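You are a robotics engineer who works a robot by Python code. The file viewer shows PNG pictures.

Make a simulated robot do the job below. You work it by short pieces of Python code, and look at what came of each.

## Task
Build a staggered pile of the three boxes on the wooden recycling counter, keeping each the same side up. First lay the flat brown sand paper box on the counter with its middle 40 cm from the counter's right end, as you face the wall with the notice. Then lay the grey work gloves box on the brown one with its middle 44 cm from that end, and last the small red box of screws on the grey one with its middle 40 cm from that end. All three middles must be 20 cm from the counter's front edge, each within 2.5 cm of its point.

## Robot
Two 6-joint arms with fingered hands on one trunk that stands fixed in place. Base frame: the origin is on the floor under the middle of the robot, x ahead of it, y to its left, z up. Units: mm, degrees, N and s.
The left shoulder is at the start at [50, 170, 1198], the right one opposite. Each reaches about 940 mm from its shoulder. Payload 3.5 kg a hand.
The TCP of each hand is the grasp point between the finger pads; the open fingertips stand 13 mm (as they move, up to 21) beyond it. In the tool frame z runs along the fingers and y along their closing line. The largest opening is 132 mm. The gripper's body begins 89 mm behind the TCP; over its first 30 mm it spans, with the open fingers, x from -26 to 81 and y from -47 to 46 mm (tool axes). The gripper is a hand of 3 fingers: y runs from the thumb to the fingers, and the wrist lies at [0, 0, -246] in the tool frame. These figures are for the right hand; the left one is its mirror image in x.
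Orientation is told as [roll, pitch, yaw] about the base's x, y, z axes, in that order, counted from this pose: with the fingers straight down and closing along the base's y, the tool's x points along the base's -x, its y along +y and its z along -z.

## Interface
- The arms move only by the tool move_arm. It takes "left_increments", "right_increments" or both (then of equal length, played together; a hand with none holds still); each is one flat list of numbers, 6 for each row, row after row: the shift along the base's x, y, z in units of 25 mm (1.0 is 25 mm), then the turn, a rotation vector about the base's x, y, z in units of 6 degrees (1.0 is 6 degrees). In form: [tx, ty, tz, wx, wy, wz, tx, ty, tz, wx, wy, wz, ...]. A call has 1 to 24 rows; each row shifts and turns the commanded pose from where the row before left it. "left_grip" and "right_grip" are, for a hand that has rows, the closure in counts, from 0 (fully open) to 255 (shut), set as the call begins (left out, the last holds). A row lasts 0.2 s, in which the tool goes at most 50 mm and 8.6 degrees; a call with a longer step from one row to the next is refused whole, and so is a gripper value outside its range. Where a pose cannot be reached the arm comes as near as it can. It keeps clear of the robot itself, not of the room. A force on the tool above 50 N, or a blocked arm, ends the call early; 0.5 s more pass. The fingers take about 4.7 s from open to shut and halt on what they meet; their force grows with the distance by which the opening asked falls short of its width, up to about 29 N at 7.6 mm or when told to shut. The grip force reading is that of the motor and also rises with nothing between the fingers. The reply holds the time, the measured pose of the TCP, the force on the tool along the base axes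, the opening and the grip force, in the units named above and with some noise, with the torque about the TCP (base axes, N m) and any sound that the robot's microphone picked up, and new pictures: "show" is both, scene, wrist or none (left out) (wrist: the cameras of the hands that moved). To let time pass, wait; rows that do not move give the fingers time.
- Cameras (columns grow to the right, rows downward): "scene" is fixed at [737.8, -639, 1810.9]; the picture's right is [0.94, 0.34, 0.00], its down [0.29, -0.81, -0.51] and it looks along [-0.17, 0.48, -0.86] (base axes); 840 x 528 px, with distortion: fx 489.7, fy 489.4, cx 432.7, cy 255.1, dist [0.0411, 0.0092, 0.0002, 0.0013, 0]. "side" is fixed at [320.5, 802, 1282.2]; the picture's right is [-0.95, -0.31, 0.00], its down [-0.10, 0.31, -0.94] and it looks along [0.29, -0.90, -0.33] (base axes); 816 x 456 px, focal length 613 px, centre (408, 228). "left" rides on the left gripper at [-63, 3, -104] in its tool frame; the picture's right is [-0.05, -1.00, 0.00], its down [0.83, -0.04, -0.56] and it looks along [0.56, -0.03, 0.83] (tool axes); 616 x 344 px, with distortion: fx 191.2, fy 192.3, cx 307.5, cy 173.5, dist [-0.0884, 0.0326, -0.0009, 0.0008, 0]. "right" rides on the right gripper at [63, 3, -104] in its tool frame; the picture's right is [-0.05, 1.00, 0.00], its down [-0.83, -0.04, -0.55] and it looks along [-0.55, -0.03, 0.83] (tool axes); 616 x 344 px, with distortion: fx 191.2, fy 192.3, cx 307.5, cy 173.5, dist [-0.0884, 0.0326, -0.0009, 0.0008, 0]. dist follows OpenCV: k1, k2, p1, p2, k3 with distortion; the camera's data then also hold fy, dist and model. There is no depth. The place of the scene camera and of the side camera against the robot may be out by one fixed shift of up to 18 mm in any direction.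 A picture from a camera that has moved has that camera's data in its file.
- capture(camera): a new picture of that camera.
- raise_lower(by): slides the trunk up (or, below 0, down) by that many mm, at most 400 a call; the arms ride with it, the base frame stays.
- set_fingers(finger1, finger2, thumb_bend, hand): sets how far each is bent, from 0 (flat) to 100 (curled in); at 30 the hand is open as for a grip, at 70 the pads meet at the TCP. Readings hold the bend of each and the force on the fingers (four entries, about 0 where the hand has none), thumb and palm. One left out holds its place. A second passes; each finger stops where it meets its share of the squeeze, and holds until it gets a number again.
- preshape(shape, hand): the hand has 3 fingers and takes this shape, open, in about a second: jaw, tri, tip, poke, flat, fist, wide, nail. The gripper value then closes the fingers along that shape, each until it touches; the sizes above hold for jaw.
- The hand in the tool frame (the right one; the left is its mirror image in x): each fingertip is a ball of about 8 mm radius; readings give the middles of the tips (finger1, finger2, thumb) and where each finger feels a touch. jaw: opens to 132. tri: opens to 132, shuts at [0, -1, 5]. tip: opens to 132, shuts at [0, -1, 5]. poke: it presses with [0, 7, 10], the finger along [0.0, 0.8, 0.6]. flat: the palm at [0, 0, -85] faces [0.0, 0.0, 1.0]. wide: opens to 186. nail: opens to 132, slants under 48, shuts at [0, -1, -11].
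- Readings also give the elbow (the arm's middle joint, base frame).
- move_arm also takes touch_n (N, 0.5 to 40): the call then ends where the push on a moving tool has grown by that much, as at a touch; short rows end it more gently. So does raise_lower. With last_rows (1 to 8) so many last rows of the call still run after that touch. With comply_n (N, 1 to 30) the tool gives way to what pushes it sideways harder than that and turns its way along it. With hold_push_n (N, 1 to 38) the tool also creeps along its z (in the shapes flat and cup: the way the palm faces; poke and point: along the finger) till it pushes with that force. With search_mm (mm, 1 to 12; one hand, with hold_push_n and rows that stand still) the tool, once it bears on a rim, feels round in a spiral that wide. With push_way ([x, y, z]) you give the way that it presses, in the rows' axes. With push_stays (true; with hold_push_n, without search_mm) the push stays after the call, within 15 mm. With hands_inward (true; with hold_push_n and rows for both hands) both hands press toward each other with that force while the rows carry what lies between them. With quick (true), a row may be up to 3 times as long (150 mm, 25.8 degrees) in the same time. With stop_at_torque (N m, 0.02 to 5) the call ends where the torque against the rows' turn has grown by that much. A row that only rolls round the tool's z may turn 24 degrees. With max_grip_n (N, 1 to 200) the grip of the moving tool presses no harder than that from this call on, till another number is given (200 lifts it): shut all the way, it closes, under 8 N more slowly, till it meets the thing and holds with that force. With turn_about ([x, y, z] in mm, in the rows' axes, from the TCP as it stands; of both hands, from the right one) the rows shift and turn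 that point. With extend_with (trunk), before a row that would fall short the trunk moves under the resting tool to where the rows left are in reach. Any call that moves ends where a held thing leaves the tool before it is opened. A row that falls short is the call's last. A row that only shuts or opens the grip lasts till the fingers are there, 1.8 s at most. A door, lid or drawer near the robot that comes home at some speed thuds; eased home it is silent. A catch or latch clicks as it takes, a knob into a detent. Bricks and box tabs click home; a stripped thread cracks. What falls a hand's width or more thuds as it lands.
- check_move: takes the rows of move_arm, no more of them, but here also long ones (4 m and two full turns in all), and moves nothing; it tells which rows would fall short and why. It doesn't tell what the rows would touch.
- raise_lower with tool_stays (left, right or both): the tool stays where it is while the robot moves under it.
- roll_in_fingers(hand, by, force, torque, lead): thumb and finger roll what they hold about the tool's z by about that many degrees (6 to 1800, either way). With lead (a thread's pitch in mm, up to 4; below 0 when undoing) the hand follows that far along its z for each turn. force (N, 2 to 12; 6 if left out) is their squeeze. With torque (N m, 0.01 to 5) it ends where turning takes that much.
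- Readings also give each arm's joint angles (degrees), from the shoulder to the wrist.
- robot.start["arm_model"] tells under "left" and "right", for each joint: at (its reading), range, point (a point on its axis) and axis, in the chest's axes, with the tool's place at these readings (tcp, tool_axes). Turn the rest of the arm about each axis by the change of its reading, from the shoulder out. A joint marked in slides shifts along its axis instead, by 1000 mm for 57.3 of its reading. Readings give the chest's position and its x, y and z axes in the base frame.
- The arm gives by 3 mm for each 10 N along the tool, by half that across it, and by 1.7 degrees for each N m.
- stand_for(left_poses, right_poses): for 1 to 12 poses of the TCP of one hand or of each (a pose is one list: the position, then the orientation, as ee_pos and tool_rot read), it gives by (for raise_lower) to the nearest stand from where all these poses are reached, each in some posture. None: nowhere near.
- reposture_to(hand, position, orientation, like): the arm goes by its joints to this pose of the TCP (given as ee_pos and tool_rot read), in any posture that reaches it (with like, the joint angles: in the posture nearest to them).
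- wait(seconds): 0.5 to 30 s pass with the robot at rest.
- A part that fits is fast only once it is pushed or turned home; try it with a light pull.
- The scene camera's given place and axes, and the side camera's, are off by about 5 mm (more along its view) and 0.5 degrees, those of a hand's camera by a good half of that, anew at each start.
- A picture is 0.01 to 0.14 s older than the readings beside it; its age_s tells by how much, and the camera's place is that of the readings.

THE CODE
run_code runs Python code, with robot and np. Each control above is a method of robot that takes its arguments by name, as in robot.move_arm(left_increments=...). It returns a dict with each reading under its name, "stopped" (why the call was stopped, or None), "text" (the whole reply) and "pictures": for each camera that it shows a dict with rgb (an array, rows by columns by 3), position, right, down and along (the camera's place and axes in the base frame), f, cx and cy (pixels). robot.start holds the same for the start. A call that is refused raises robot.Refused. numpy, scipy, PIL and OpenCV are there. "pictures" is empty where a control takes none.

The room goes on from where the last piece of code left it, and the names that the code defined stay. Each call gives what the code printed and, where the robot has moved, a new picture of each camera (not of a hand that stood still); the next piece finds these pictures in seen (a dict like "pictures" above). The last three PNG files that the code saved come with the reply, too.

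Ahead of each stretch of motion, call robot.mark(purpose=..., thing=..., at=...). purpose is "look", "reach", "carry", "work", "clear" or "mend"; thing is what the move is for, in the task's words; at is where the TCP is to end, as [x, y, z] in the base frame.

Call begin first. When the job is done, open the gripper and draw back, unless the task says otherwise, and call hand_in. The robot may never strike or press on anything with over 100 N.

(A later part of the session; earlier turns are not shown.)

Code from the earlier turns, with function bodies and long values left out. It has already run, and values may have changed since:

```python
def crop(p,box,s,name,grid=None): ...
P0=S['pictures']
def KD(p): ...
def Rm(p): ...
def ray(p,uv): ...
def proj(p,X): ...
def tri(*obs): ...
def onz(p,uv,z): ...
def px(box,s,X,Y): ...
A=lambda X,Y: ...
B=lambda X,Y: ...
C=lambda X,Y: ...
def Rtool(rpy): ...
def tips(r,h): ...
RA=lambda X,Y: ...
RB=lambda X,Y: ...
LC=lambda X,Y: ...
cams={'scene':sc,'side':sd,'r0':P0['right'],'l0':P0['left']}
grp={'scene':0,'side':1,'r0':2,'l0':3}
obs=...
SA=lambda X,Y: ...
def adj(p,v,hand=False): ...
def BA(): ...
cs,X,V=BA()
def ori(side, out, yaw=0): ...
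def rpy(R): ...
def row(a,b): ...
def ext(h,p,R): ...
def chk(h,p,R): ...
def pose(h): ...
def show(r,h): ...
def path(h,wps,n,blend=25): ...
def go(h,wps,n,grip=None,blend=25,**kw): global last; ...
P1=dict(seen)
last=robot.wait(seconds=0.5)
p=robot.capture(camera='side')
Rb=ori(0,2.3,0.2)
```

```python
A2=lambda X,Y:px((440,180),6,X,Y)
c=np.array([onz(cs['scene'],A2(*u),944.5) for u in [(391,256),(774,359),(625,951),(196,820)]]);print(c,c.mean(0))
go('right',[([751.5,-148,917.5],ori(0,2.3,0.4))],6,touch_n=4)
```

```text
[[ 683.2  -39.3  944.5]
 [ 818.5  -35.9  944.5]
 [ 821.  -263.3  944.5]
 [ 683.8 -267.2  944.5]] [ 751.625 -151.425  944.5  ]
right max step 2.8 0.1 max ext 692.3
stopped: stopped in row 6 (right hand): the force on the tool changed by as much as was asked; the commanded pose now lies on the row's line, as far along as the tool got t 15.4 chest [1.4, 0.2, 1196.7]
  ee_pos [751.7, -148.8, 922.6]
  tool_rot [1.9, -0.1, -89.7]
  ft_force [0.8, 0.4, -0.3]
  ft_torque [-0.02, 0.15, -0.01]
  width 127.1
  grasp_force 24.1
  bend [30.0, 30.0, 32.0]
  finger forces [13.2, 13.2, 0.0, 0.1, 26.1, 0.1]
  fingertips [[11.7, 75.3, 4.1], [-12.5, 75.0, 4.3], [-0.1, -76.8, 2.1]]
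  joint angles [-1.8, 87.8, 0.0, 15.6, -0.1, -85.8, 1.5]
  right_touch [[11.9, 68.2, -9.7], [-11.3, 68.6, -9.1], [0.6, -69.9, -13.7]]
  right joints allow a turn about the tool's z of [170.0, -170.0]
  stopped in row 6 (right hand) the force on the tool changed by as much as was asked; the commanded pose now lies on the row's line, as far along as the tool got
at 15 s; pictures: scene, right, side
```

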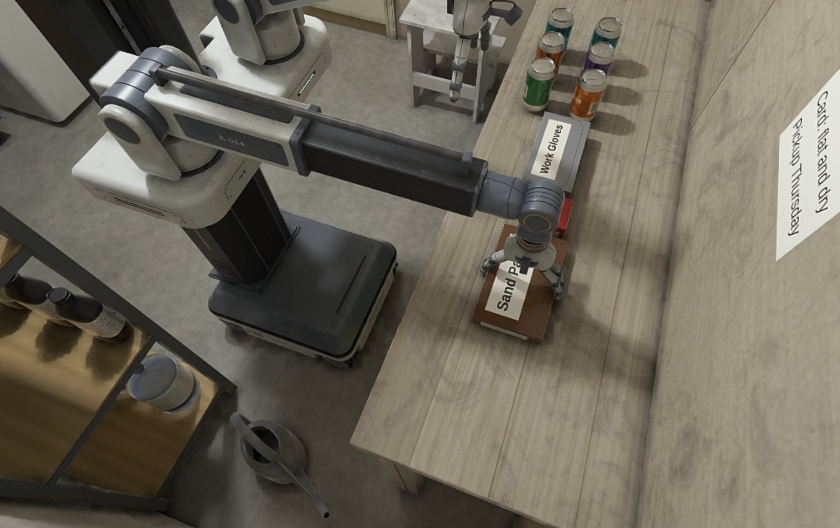

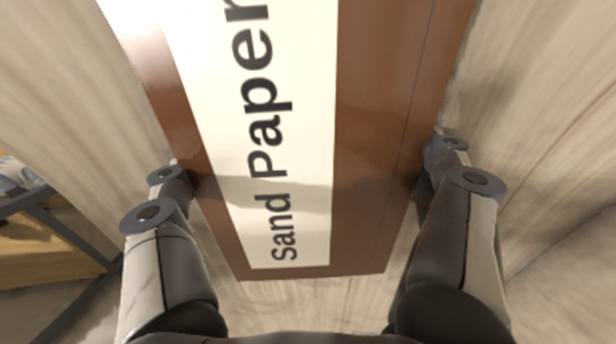

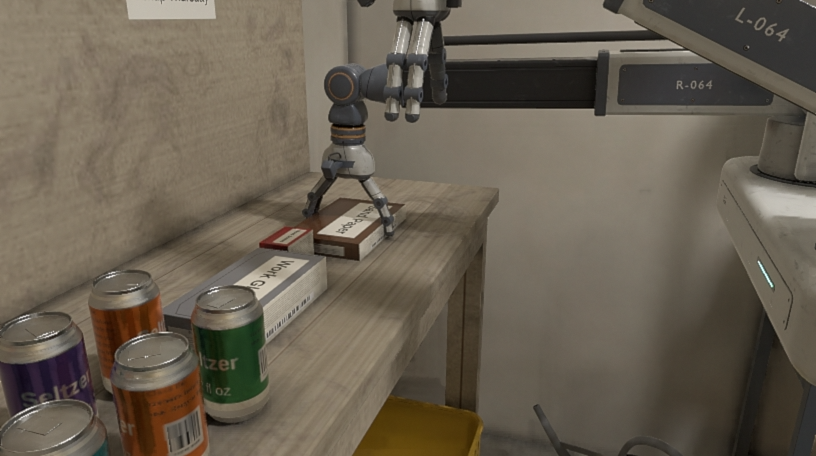

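```python
robot.mark(purpose='clear',thing='brown sand paper box',at=[751,-140,975])
rows=[0.]*6*4+path('right',[([751,-149,950],ori(0,2.5)),([751,-140,975],ori(2,3.5))],5,blend=12)
last=robot.move_arm(right_increments=rows,right_grip=34); show(last,'right')
if not last['stopped']:
    Rr=ori(28,9.5); Gr=np.array([781,18,938.])-13*Rr[:,2]; print(Gr,ext('right',Gr,Rr))
    robot.mark(purpose='reach',thing='red box of screws',at=[float(v) for v in Gr.round()])
    go('right',[([762,-70,1012],ori(18,7.5)),(Gr+[-3,-14,48],Rr)],12,grip=135,blend=35)
    print(tips(last,'right').round(1))
```

```text
right max step 13.5 1.1 max ext 693.9
stopped: None t 18.4 chest [1.3, 0.1, 1196.7]
  ee_pos [751.0, -138.9, 974.7]
  tool_rot [4.0, 2.1, -90.2]
  ft_force [0.1, 0.3, 1.2]
  ft_torque [0.01, -0.02, 0.02]
  width 159.0
  grasp_force 0.0
  bend [16.0, 17.0, 10.0]
  finger forces [0.0, 0.0, 0.1, 0.1, 0.1, 0.0]
  fingertips [[11.9, 89.1, -3.9], [-12.3, 89.0, -4.2], [0.0, -89.9, -4.6]]
  joint angles [-1.9, 92.0, 0.0, 15.1, 1.9, -87.9, 2.1]
  right joints allow a turn about the tool's z of [170.0, -170.0]
[778.85438112  11.98057044 949.32090047] 691.9
right max step 15.9 3.3 max ext 687.0
stopped: None t 21.2 chest [1.4, 0.2, 1196.7]
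  ee_pos [774.6, -2.9, 998.2]
  tool_rot [9.5, 28.2, -89.8]
  ft_force [-1.4, -0.1, 0.3]
  ft_torque [0.01, -0.01, 0.0]
  width 85.9
  grasp_force 0.1
  bend [44.0, 44.0, 44.0]
  finger forces [0.0, 0.0, 0.0, 0.1, 0.0, 0.0]
  fingertips [[12.6, 51.3, 5.0], [-11.9, 51.6, 4.6], [-0.3, -53.4, 4.4]]
  joint angles [-4.3, 91.3, 0.0, 15.2, 27.4, -79.6, 4.3]
  right joints allow a turn about the tool's z of [160.0, -170.0]
[[ 826.     6.7 1007.3]
 [ 826.3  -15.1  996.1]
 [ 722.6    2.9  986.5]]
at 21 s; pictures: scene, right, side
```

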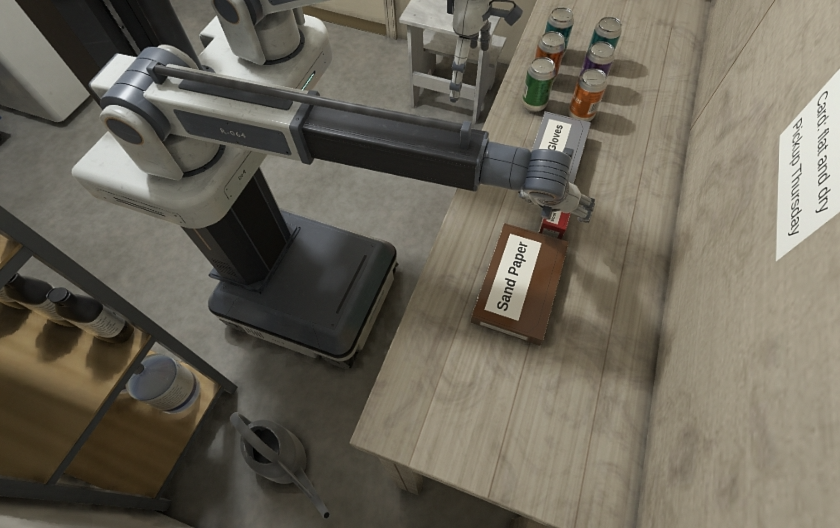

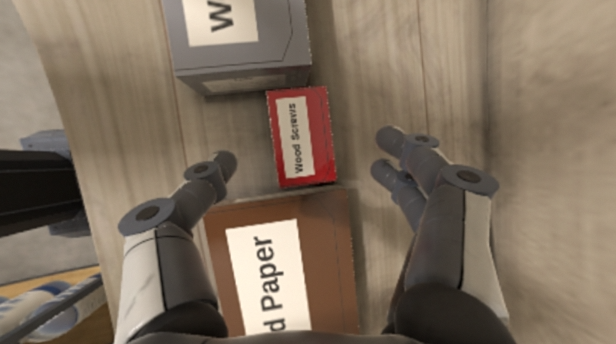

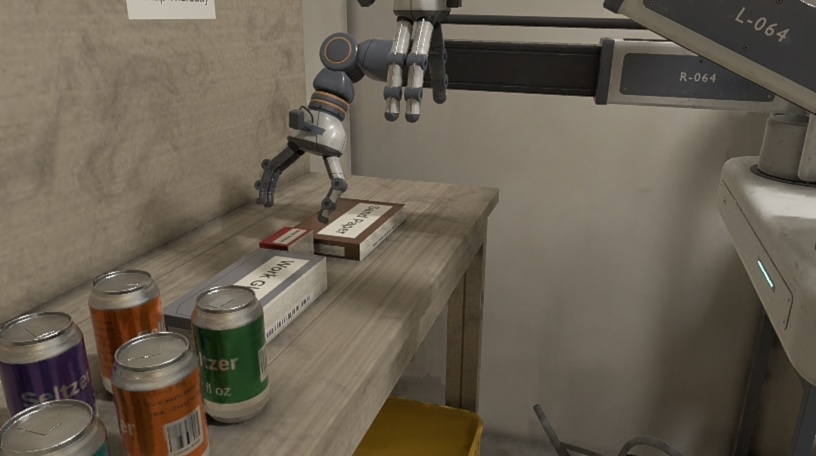

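```python
P2=dict(seen)
q=adj(P2['right'],V[2],True)
for k in ('red FL','red BL','red BR','red FR','grey FR','grey BR'): print(k,proj(q,X[k]).round(1))
crop(P2['right'],(160,50,380,230),5,'a.png',10)
crop(P2['side'],(240,130,420,280),6,'b.png',10)
crop(P2['scene'],(440,180,600,360),6,'c.png',10)
```

```text
red FL [[262.8  92.7]]
red BL [[320.6  86.6]]
red BR [[330.2 178.8]]
red FR [[274.8 187.2]]
grey FR [[172.5  77. ]]
grey BR [[305.4  64.9]]
at 21 s; pictures: a.png, b.png, c.png
```

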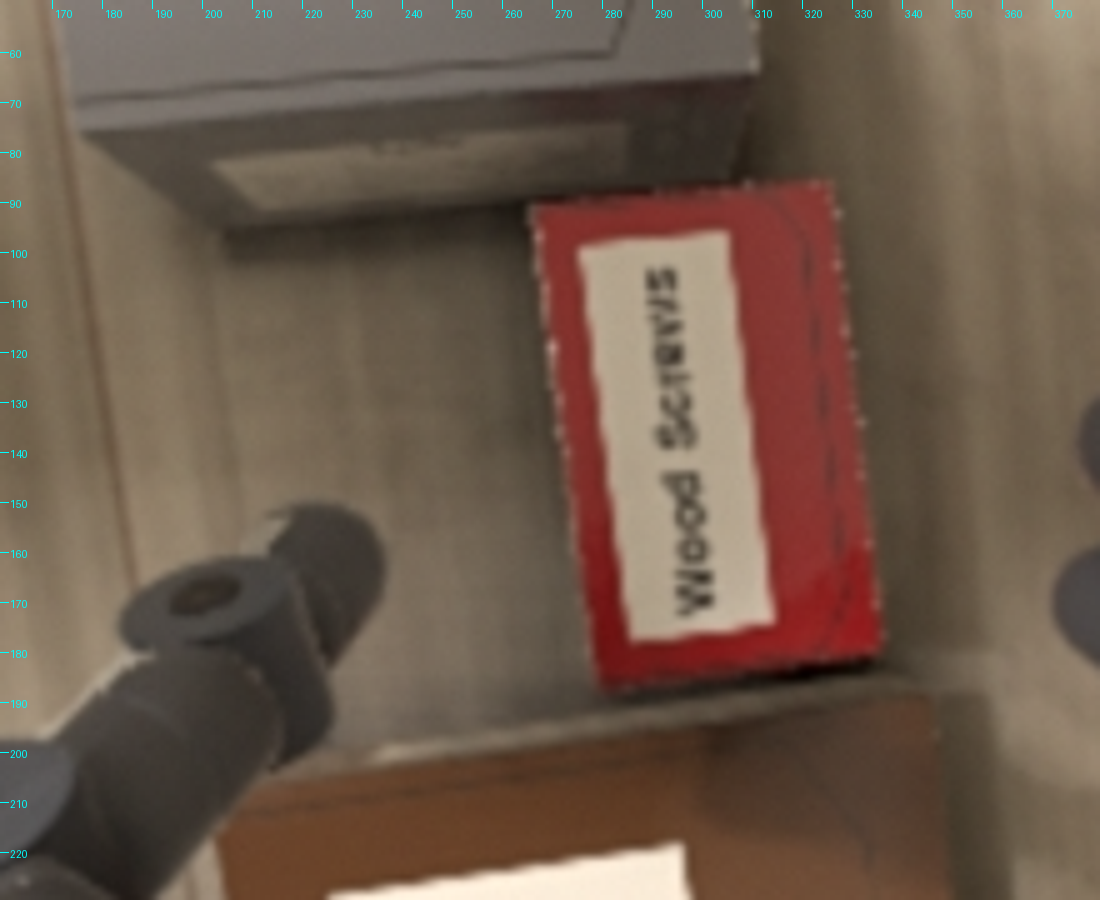

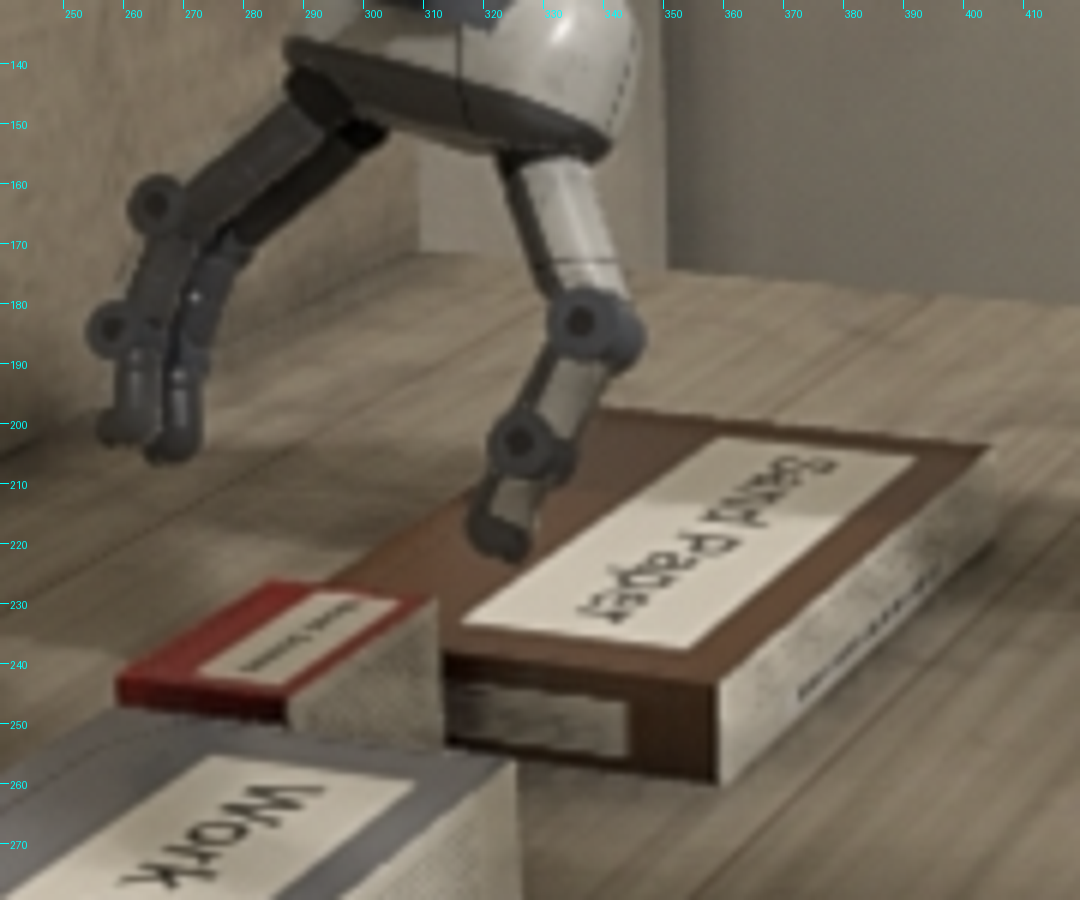

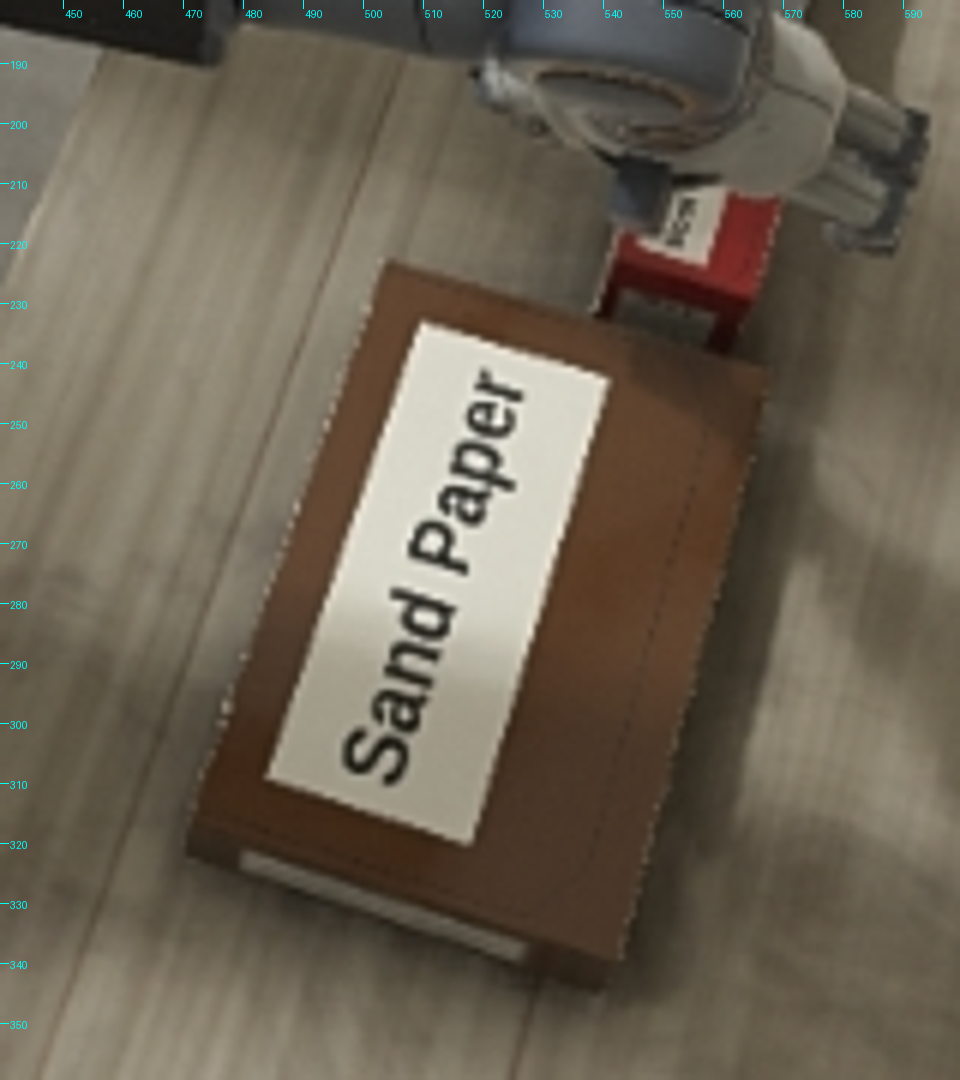

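```python
cams['r1']=P1['right'];cams['r2']=P2['right'];grp['r1']=grp['r2']=2
R1=lambda X,Y:px((230,170),7,X,Y); R2=lambda X,Y:px((160,50),5,X,Y); S2=lambda X,Y:px((240,130),6,X,Y)
obs+=[('brown FR','r1',R1(155,408),.7),('brown BR','r1',R1(968,356),.7),('lab FR','r1',R1(240,318),.7),('lab BR','r1',R1(663,292),.7),('corner','r1',R1(312,545),.7),
('red FL','r2',R2(530,205),1),('red BL','r2',R2(834,179),1),('red BR','r2',R2(885,650),1),('red FR','r2',R2(595,693),1),('grey FR','r2',R2(78,133),1),('grey BR','r2',R2(760,71),1),('grey FR bottom','r2',R2(226,230),1.5)]
for n,u in zip(['b2 FL','b2 BL','b2 BR','b2 FR'],[(386,259),(769,369),(621,961),(188,823)]): obs.append((n,'scene',A2(*u),.7))
obs+=[('b2 FL','side',S2(718,683),.7),('b2 FR','side',S2(994,446),.7),('b2 BR','side',S2(596,408),1.5),('b2 BL','r2',R2(935,688),1.5)]
cs,X,V=BA()
for k in X: print(k,X[k])
print('brown centre',np.mean([X[k] for k in X if k.startswith('b2')],0),'red centre',np.mean([X[k] for k in X if k.startswith('red')],0))
print(np.mean([onz(cs['r2'],uv,956) for n,c,uv,s in obs if c=='r2' and n.startswith('red')],0))
```

```text
rms 0.48876700379514865
[[-0.14  5.14  2.99  0.88  0.12  0.25]
 [ 2.32  3.68 -4.64 -0.2   0.11 -0.14]
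 [ 1.75  0.79  3.15  0.06 -0.27 -0.06]
 [ 0.83 -0.3  -1.02 -0.13 -0.3  -0.03]]
b2 BL [821.7 -34.7 935.8]
b2 BR [ 823.3 -264.2  935.7]
b2 FL [683.3 -35.8 935.6]
b2 FR [ 683.  -265.9  934.7]
brown BL [ 680.6 -236.8  935.1]
brown BR [ 681.5 -466.5  933.8]
brown FL [ 542.5 -237.3  934.9]
brown FL bot [ 542.5 -237.   905.8]
brown FR [ 541.2 -465.3  934.9]
corner [ 551.8 -549.5  903.9]
glab BL [756.1 270.6 958.8]
glab BR [757.1  96.4 956.5]
glab FL [702.6 269.6 957.9]
glab FR [703.3  96.6 956.3]
grey BL [797.5 294.4 955.4]
grey BR [797.6  75.5 955.9]
grey FR [689.2  75.4 955.4]
grey FR bottom [688.9  75.8 906.3]
lab BL [ 628.7 -258.4  935.1]
lab BR [ 628.7 -444.4  935.3]
lab FL [ 560.7 -258.5  934.9]
lab FR [ 560.1 -444.1  935.5]
red BL [807.9  56.7 956.5]
red BR [807.6 -22.4 956. ]
red FL [758.2  56.6 956.5]
red FR [758.1 -22.7 956.4]
brown centre [ 752.825 -150.15   935.45 ] red centre [782.95  17.05 956.35]
[783.     17.125 956.   ]
at 21 s; pictures: none, as the robot has not moved
```

```python
Rr=ori(28,10.5); Gr=np.array([783,17,936.])-5*Rr[:,2]; print(Gr,ext('right',Gr,Rr))
robot.mark(purpose='reach',thing='red box of screws',at=[float(v) for v in Gr.round()])
go('right',[(Gr,Rr)],7,grip=155)
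print(tips(last,'right').round(1))
if not last['stopped'] and np.linalg.norm(pose('right')[0]-Gr)<4:
    last=robot.move_arm(right_increments=[0.]*6*6,right_grip=255,max_grip_n=20); show(last,'right')
    print(tips(last,'right').round(1))
```

```text
[782.08882237  14.69194891 940.34081277] 691.8
right max step 11.0 0.2 max ext 691.8
stopped: None t 23.0 chest [1.4, 0.2, 1196.7]
  ee_pos [782.5, 14.1, 939.1]
  tool_rot [10.1, 28.0, -90.0]
  ft_force [0.2, -0.1, 0.2]
  ft_torque [0.05, 0.04, -0.02]
  width 71.9
  grasp_force 0.0
  bend [48.0, 48.0, 48.0]
  finger forces [0.0, 0.0, 0.1, 0.0, 0.0, 0.0]
  fingertips [[12.1, 44.5, 5.2], [-12.3, 43.9, 5.0], [0.5, -45.2, 4.9]]
  joint angles [-5.9, 86.5, 0.0, 15.6, 27.3, -74.0, 3.6]
  right joints allow a turn about the tool's z of [160.0, -170.0]
[[827.2  23.5 947.2]
 [826.6   1.9 935.8]
 [738.9  20.5 928.1]]
stopped: None t 25.8 chest [1.5, 0.1, 1196.7]
  ee_pos [782.5, 14.4, 938.9]
  tool_rot [10.2, 27.9, -90.1]
  ft_force [0.0, -1.0, -0.2]
  ft_torque [-0.01, 0.0, 0.02]
  width 45.9
  grasp_force 20.3
  bend [58.0, 58.0, 55.0]
  finger forces [9.0, 9.1, 0.0, 0.1, 17.8, 0.0]
  fingertips [[12.2, 28.6, 5.0], [-11.4, 28.1, 4.8], [0.0, -34.2, 3.1]]
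  joint angles [-5.9, 86.5, 0.0, 15.7, 27.3, -74.0, 3.7]
  left_mean force [0.0, 0.01, 0.05]
  right_mean force [-0.03, -0.03, 0.02]
  right_touch [[12.0, 22.5, 3.7], [-10.7, 23.4, 4.4], [-0.1, -28.3, 4.9]]
  right joints allow a turn about the tool's z of [160.0, -170.0]
[[811.6  25.1 944.7]
 [811.    4.2 933.8]
 [749.4  18.7 930.9]]
at 26 s; pictures: scene, right, side
```

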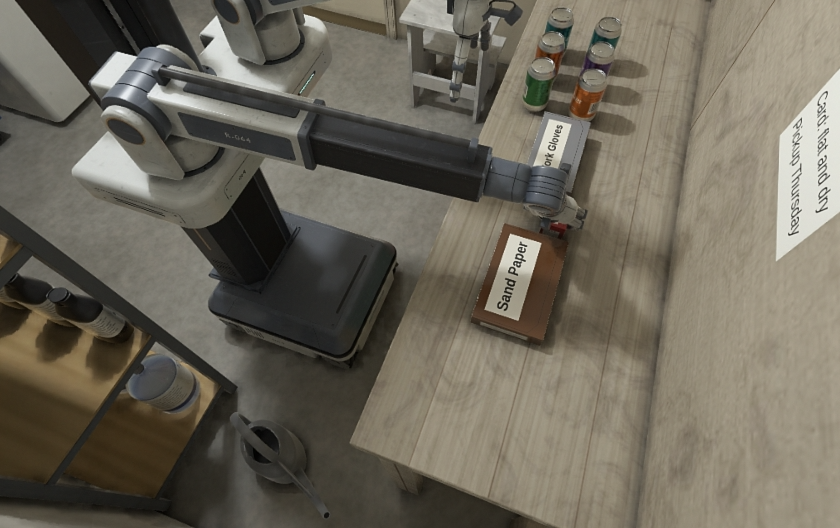

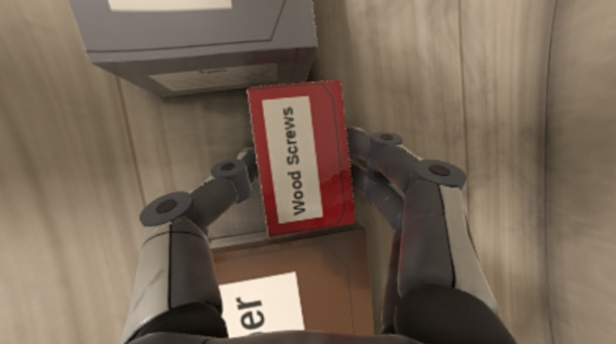

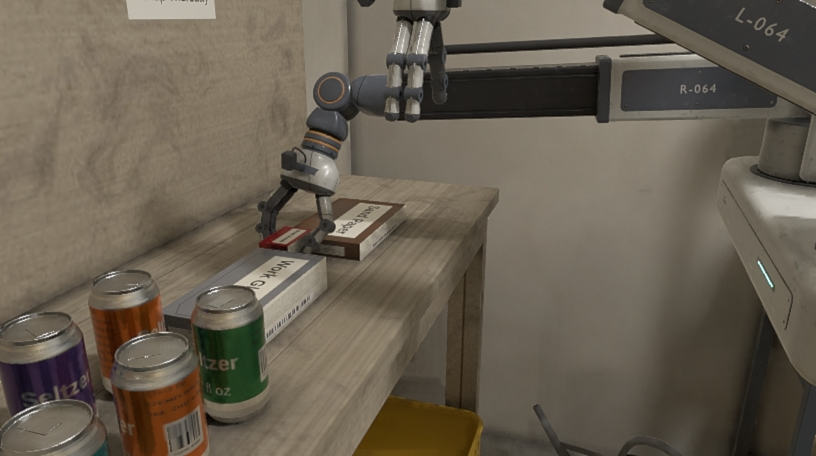

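```python
P3=dict(seen); rr=last; Gr,Rr=pose('right')
robot.mark(purpose='carry',thing='red box of screws',at=[752,-315,1045])
go('right',[(Gr+[-2,0,70],Rr),([770,-80,1035],Rr),([752,-315,1045],Rr)],18,blend=35)
```

```text
right max step 28.7 0.0 max ext 708.9
stopped: None t 29.4 chest [1.6, -0.2, 1196.7]
  ee_pos [755.0, -278.4, 1044.5]
  tool_rot [10.9, 27.8, -90.1]
  ft_force [0.8, -0.9, -2.7]
  ft_torque [-0.03, 0.01, 0.01]
  width 45.6
  grasp_force 20.1
  bend [58.0, 58.0, 55.0]
  finger forces [8.9, 8.9, 0.1, 0.0, 18.0, 0.0]
  fingertips [[12.2, 28.6, 5.0], [-11.4, 28.1, 4.8], [0.0, -34.2, 3.1]]
  joint angles [18.7, 95.1, 0.0, 15.8, 29.7, -92.5, -13.8]
  right_touch [[12.1, 23.2, 4.0], [-12.2, 24.1, 4.3], [-0.1, -27.6, 5.2]]
  right hand out of reach, approached as far as the arm can row 16 (row 16: joint 3 at its end (1 is at the shoulder); short by 21.0 mm and 0.0 degrees)
  right joints allow a turn about the tool's z of [180.0, -150.0]
at 29 s; pictures: scene, right, side
```

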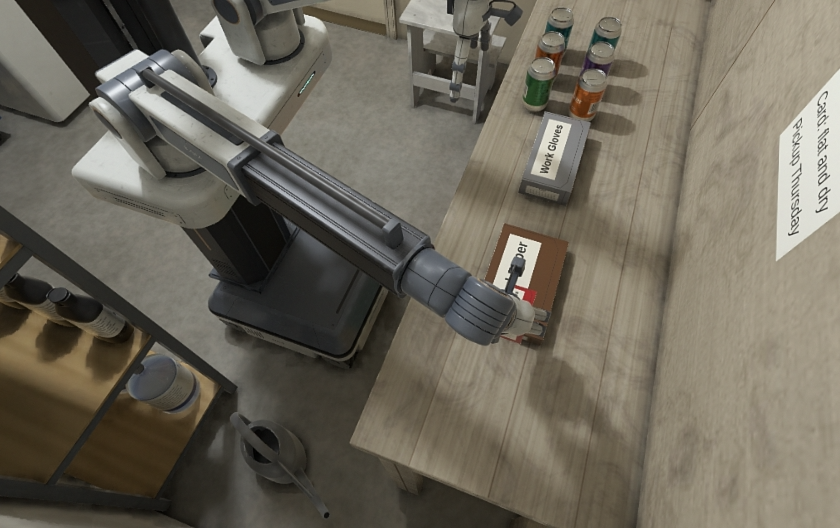

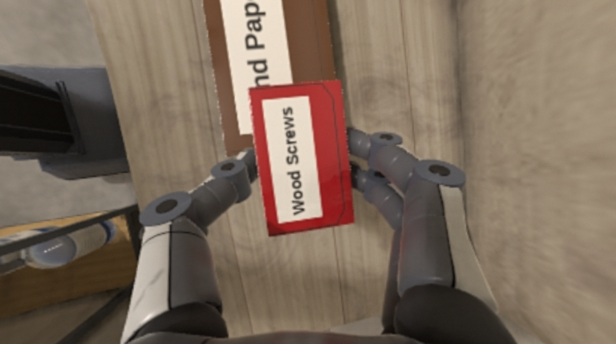

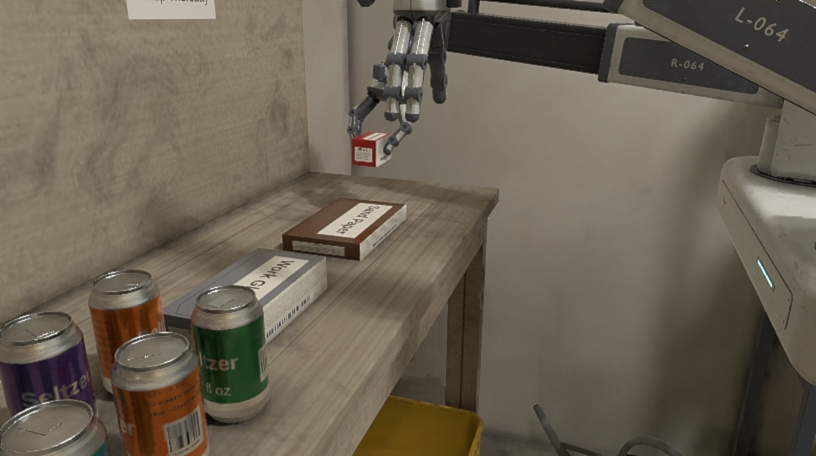

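```python
P4=dict(seen)
crop(P0['scene'],(265,170,405,290),7,'a.png',10)
crop(P0['scene'],(430,0,640,130),5,'b.png',10)
crop(P0['side'],(340,0,580,100),5,'c.png',10)
```

```text
at 29 s; pictures: a.png, b.png, c.png
```

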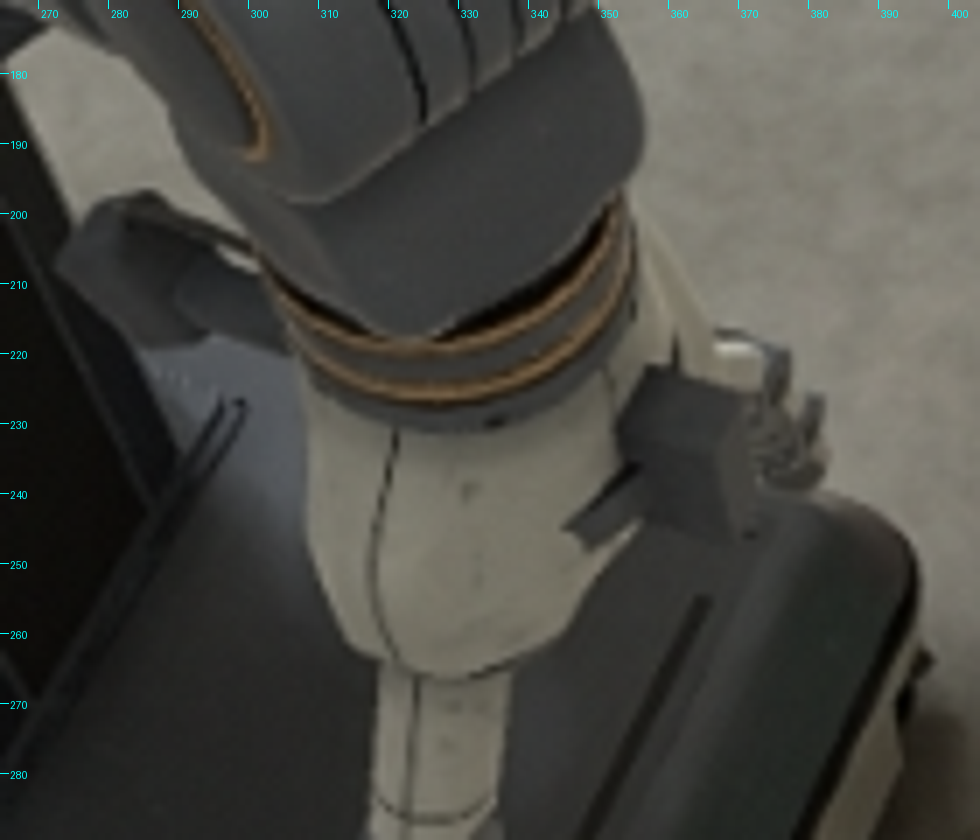

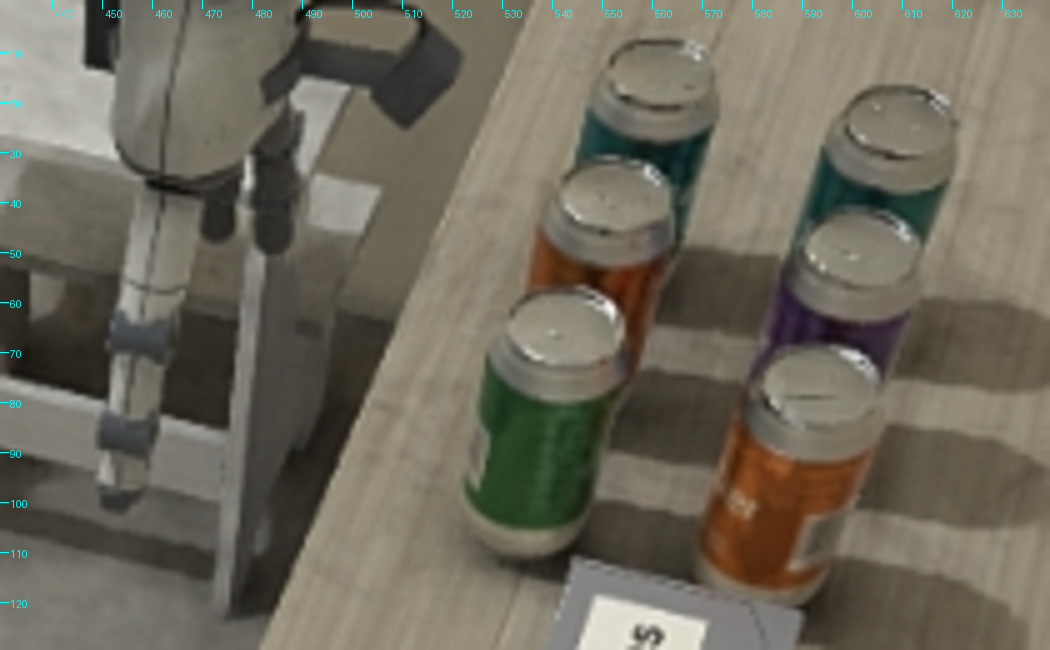

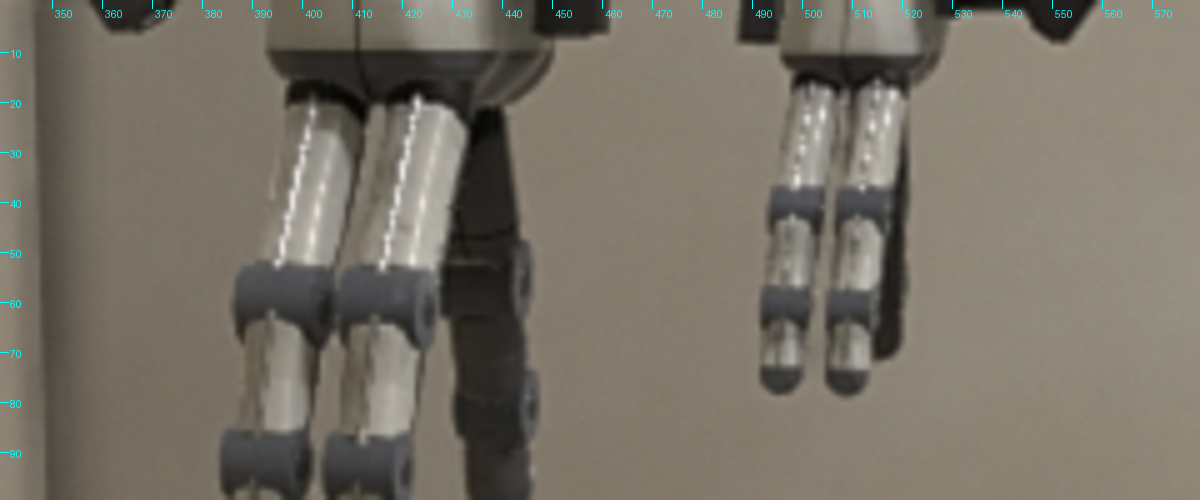

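```python
Rg=ori(-30,6.8); Gg=np.array([742,186,935.])-5*Rg[:,2]
print(Gg,ext('left',Gg,Rg),ext('left',Gg+[10,-294,30],Rg),ext('left',Gg+[10,-294,55],Rg))
rows=path('left',[([700,175,1060],ori(-24,5,12)),(Gg+[-1,0,55],Rg)],19,blend=40)
c=robot.check_move(left_increments=rows); print(c['text'][:300])
if 'every row' in c['text']:
    robot.mark(purpose='reach',thing='grey work gloves box',at=[float(v) for v in Gg.round()])
    last=robot.move_arm(left_increments=rows); show(last,'left'); print(tips(last,'left').round(1))
```

```text
[741.40798016 188.48241377 939.29966678] 678.2 689.0 688.9
left max step 20.0 7.1 max ext 675.7
every row is in reach
left fingertips at the last pose, as now bent (base frame): [[813.0, 179.0, 1005.0], [813.0, 200.0, 993.0], [665.0, 181.0, 985.0]]
stopped: None t 34.3 chest [1.8, -0.0, 1196.7]
  ee_pos [738.0, 186.8, 994.0]
  tool_rot [6.4, -30.3, -89.6]
  ft_force [0.2, -0.1, 0.0]
  ft_torque [-0.02, 0.04, -0.01]
  width 132.0
  grasp_force 0.1
  bend [30.0, 30.0, 30.0]
  finger forces [0.1, 0.1, 0.0, 0.0, 0.0, 0.1]
  fingertips [[-12.0, 73.7, 4.4], [12.4, 73.5, 5.4], [-0.3, -74.9, 4.2]]
  joint angles [12.1, 90.9, 0.0, 14.5, 30.8, -90.3, -9.7]
  right_touch [[12.4, 22.2, 4.3], [-11.5, 21.9, 3.7], [-0.5, -28.9, 4.4]]
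  left joints allow a turn about the tool's z of [160.0, -180.0]
[[ 811.8  178.9 1003.4]
 [ 811.6  199.4  990.2]
 [ 664.1  179.7  983.3]]
at 34 s; pictures: scene, left, side
```

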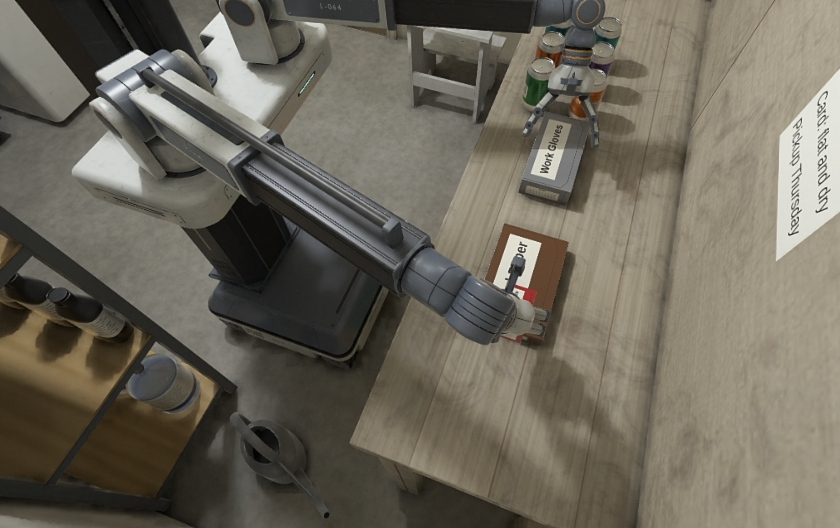

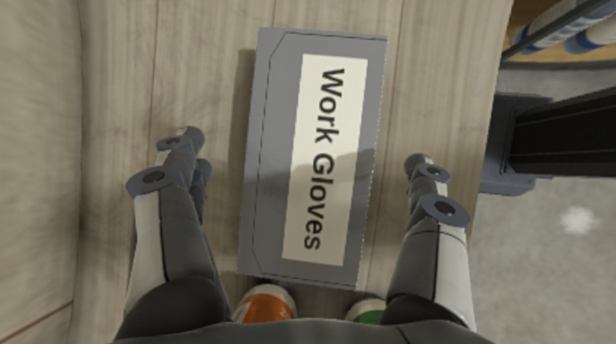

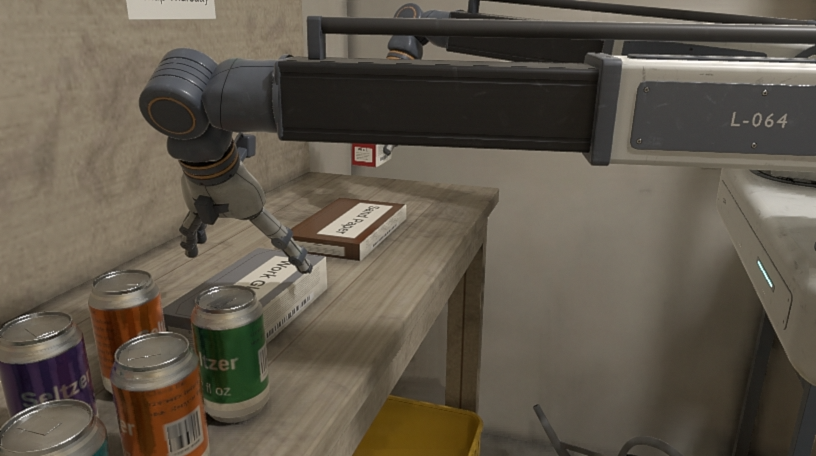

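```python
P5=dict(seen); q=adj(P5['left'],V[3],True)
c=np.array([onz(q,u,956) for u in [(259,27),(387,35),(356,290),(237,273)]]); print(c,c.mean(0))
assert np.linalg.norm(c.mean(0)[:2]-[742,186])<5
Gg=np.array([(c.mean(0)[0]+742)/2,185.5,936.])-5*Rg[:,2]
go('left',[(Gg,Rg)],7); print(tips(last,'left').round(1))
if not last['stopped'] and np.linalg.norm(pose('left')[0]-Gg)<4 and max(last['left_finger forces'])<1:
    last=robot.move_arm(left_increments=[0.]*6*6,left_grip=255,max_grip_n=24); show(last,'left')
    print(tips(last,'left').round(1))
```

```text
[[794.9  73.7 956. ]
 [685.2  73.3 956. ]
 [684.6 294.7 956. ]
 [795.  294.9 956. ]] [739.925 184.15  956.   ]
left max step 9.7 0.1 max ext 677.1
stopped: None t 36.1 chest [1.8, -0.0, 1196.7]
  ee_pos [740.8, 188.8, 942.8]
  tool_rot [7.2, -29.9, -90.5]
  ft_force [0.0, -0.2, -0.3]
  ft_torque [-0.04, 0.01, -0.02]
  width 132.0
  grasp_force 0.0
  bend [30.0, 30.0, 30.0]
  finger forces [0.0, 0.0, 0.0, 0.0, 0.0, 0.1]
  fingertips [[-12.0, 73.7, 4.4], [12.4, 73.5, 5.4], [-0.3, -74.9, 4.2]]
  joint angles [12.0, 86.5, 0.0, 14.7, 30.8, -86.0, -12.7]
  right_touch [[11.5, 23.1, 3.7], [-11.4, 23.5, 3.7], [-0.4, -28.2, 5.7]]
  left joints allow a turn about the tool's z of [160.0, -180.0]
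[[814.4 180.2 953. ]
 [814.5 200.8 940. ]
 [667.  182.4 931.2]]
stopped: None t 38.7 chest [1.7, -0.0, 1196.7]
  ee_pos [740.7, 188.6, 942.4]
  tool_rot [7.0, -30.1, -90.3]
  ft_force [-1.5, -0.1, 0.9]
  ft_torque [-0.01, 0.03, -0.04]
  width 104.2
  grasp_force 23.6
  bend [39.0, 39.0, 38.0]
  finger forces [10.8, 11.3, 0.0, 0.0, 22.6, 0.1]
  fingertips [[-11.6, 58.5, 5.9], [12.3, 58.8, 6.8], [-0.1, -60.9, 5.1]]
  joint angles [12.0, 86.4, 0.0, 14.7, 30.8, -86.1, -12.5]
  left_mean force [0.04, 0.05, 0.25]
  left_touch [[-11.8, 53.6, 5.2], [11.0, 53.8, 5.5], [0.8, -56.4, 6.1]]
  right_mean force [0.23, -0.12, -2.97]
  right_touch [[11.7, 23.3, 4.2], [-13.2, 23.9, 3.8], [0.6, -28.6, 5.3]]
  left joints allow a turn about the tool's z of [160.0, -180.0]
[[799.4 178.9 949.3]
 [799.9 199.1 936.6]
 [680.8 182.6 931.6]]
at 39 s; pictures: scene, left, side
```

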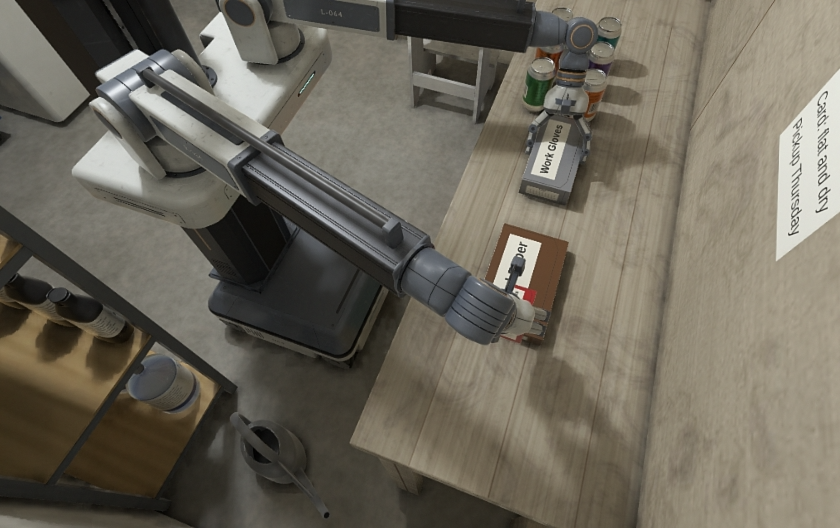

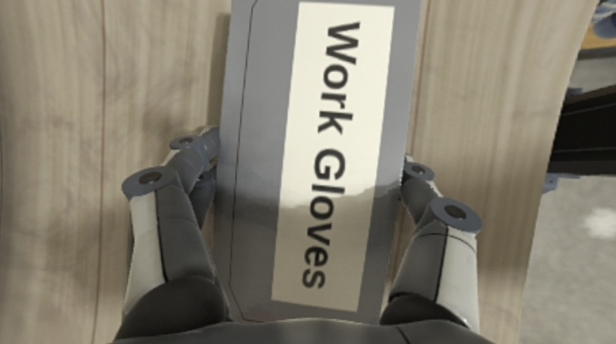

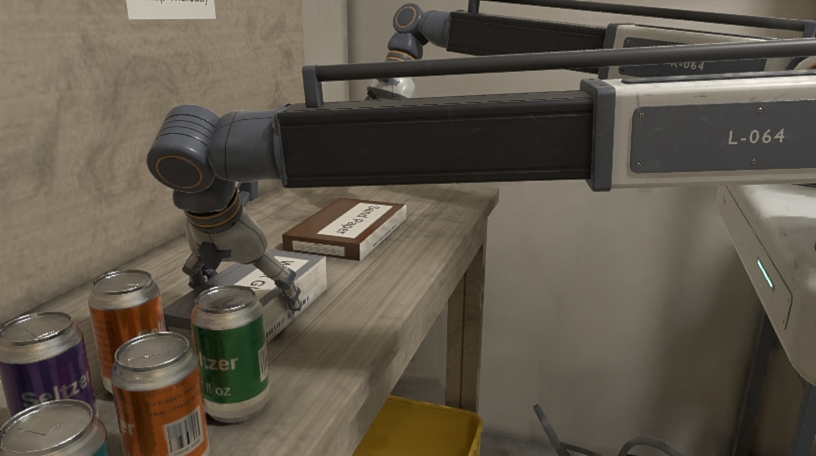

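```python
P6=dict(seen); Gg,Rg=pose('left')
robot.mark(purpose='carry',thing='grey work gloves box',at=[751,-104,972])
go('left',[(Gg+[0,-3,25],Rg),([743,135,994],Rg)],8,blend=15)
```

```text
left max step 13.1 0.0 max ext 677.3
stopped: None t 40.8 chest [1.9, -0.1, 1196.7]
  ee_pos [743.5, 134.5, 993.2]
  tool_rot [6.9, -29.9, -90.3]
  ft_force [0.7, -0.4, -1.8]
  ft_torque [0.02, 0.01, -0.01]
  width 104.2
  grasp_force 23.8
  bend [39.0, 39.0, 38.0]
  finger forces [11.0, 11.3, 0.0, 0.0, 22.2, 0.0]
  fingertips [[-11.6, 58.5, 5.9], [12.3, 58.8, 6.8], [-0.1, -60.9, 5.1]]
  joint angles [7.5, 90.9, 0.0, 14.2, 30.5, -87.6, -6.4]
  left_touch [[-12.2, 52.9, 5.2], [10.6, 54.0, 4.7], [-0.8, -55.5, 5.9]]
  right_touch [[12.1, 23.0, 4.1], [-12.1, 23.1, 3.7], [-0.2, -28.3, 5.3]]
  left joints allow a turn about the tool's z of [160.0, -170.0]
at 41 s; pictures: scene, left, side
```

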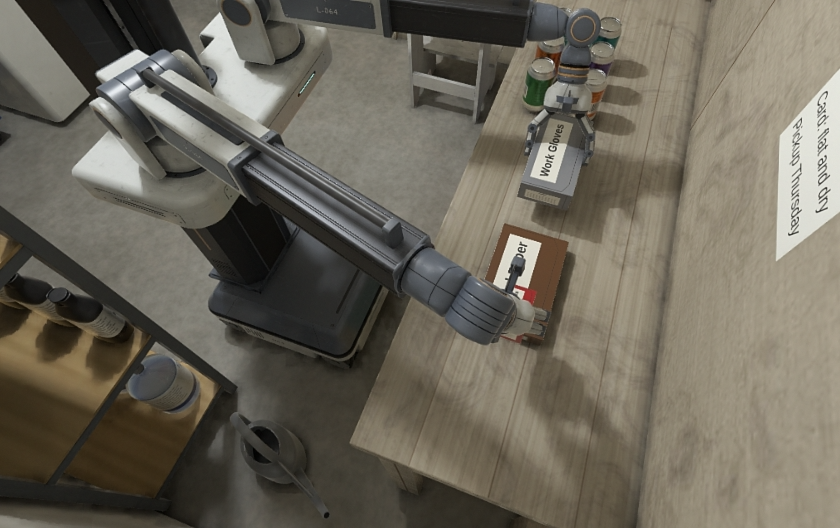

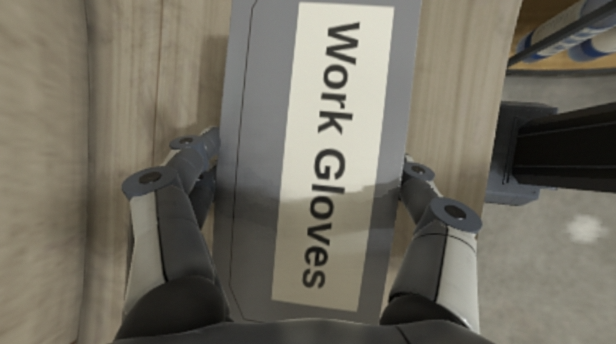

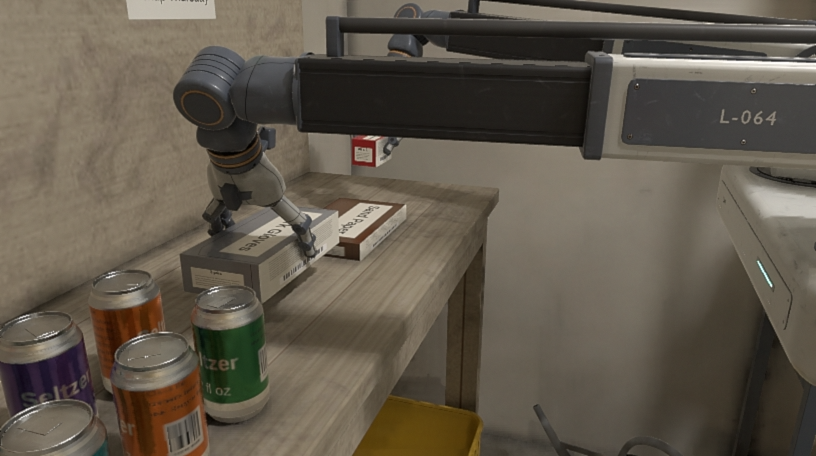

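```python
Rg=ori(-30,7,-0.2)
rows=path('left',[([751,-85,992],Rg),([751.5,-104.5,981],Rg)],13,blend=15)
c=robot.check_move(left_increments=rows); print(c['text'][:300])
if 'every row' in c['text']:
    last=robot.move_arm(left_increments=rows); show(last,'left')
    if not last['stopped'] and np.linalg.norm(pose('left')[0]-[751.5,-104.5,981])<5:
        go('left',[([751.5,-104.5,968],Rg)],6,touch_n=3.5)
crop(robot.capture(camera='side')['pictures']['side'],(230,150,420,300),6,'b.png',10)
crop(robot.capture(camera='scene')['pictures']['scene'],(440,180,600,360),6,'a.png',10)
```

```text
left max step 23.7 0.0 max ext 688.3
every row is in reach
left fingertips at the last pose, as now bent (base frame): [[811.0, -114.0, 989.0], [811.0, -93.0, 977.0], [692.0, -110.0, 971.0]]
stopped: None t 43.9 chest [2.7, -0.8, 1196.6]
  ee_pos [752.3, -104.6, 982.2]
  tool_rot [6.9, -29.9, -90.3]
  ft_force [0.7, -0.1, -2.9]
  ft_torque [-0.01, -0.02, -0.01]
  width 104.3
  grasp_force 23.5
  bend [39.0, 39.0, 38.0]
  finger forces [10.9, 11.3, 0.0, 0.1, 22.2, 0.1]
  fingertips [[-11.6, 58.5, 5.9], [12.3, 58.8, 6.8], [-0.1, -60.9, 5.1]]
  joint angles [-12.8, 89.9, 0.0, 15.3, 28.0, -76.7, 10.9]
  left_touch [[-11.8, 53.8, 5.1], [10.5, 53.9, 5.3], [0.4, -56.1, 6.4]]
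  right_touch [[12.3, 23.0, 3.2], [-12.1, 23.4, 4.0], [0.6, -28.1, 4.6]]
  left joints allow a turn about the tool's z of [180.0, -160.0]
left max step 3.0 0.0 max ext 689.8
stopped: stopped in row 6 (left hand): the force on the tool changed by as much as was asked; the commanded pose now lies on the row's line, as far along as the tool got t 45.6 chest [2.5, -0.7, 1196.6]
  ee_pos [750.5, -104.8, 972.2]
  tool_rot [6.9, -29.9, -90.3]
  ft_force [-0.4, 0.1, -0.2]
  ft_torque [0.0, 0.02, 0.0]
  width 104.2
  grasp_force 24.1
  bend [39.0, 39.0, 38.0]
  finger forces [11.1, 11.4, 0.0, 0.1, 22.4, 0.0]
  fingertips [[-11.6, 58.5, 5.9], [12.3, 58.8, 6.8], [-0.1, -60.9, 5.1]]
  joint angles [-12.7, 89.0, 0.0, 15.3, 28.2, -76.0, 10.5]
  left_touch [[-12.0, 53.7, 4.7], [10.7, 54.2, 4.8], [0.1, -56.2, 6.2]]
  right_touch [[12.9, 22.1, 4.0], [-12.2, 22.5, 4.4], [0.5, -28.0, 4.4]]
  left joints allow a turn about the tool's z of [180.0, -160.0]
  stopped in row 6 (left hand) the force on the tool changed by as much as was asked; the commanded pose now lies on the row's line, as far along as the tool got
at 46 s; pictures: scene, left, side, b.png, a.png
```

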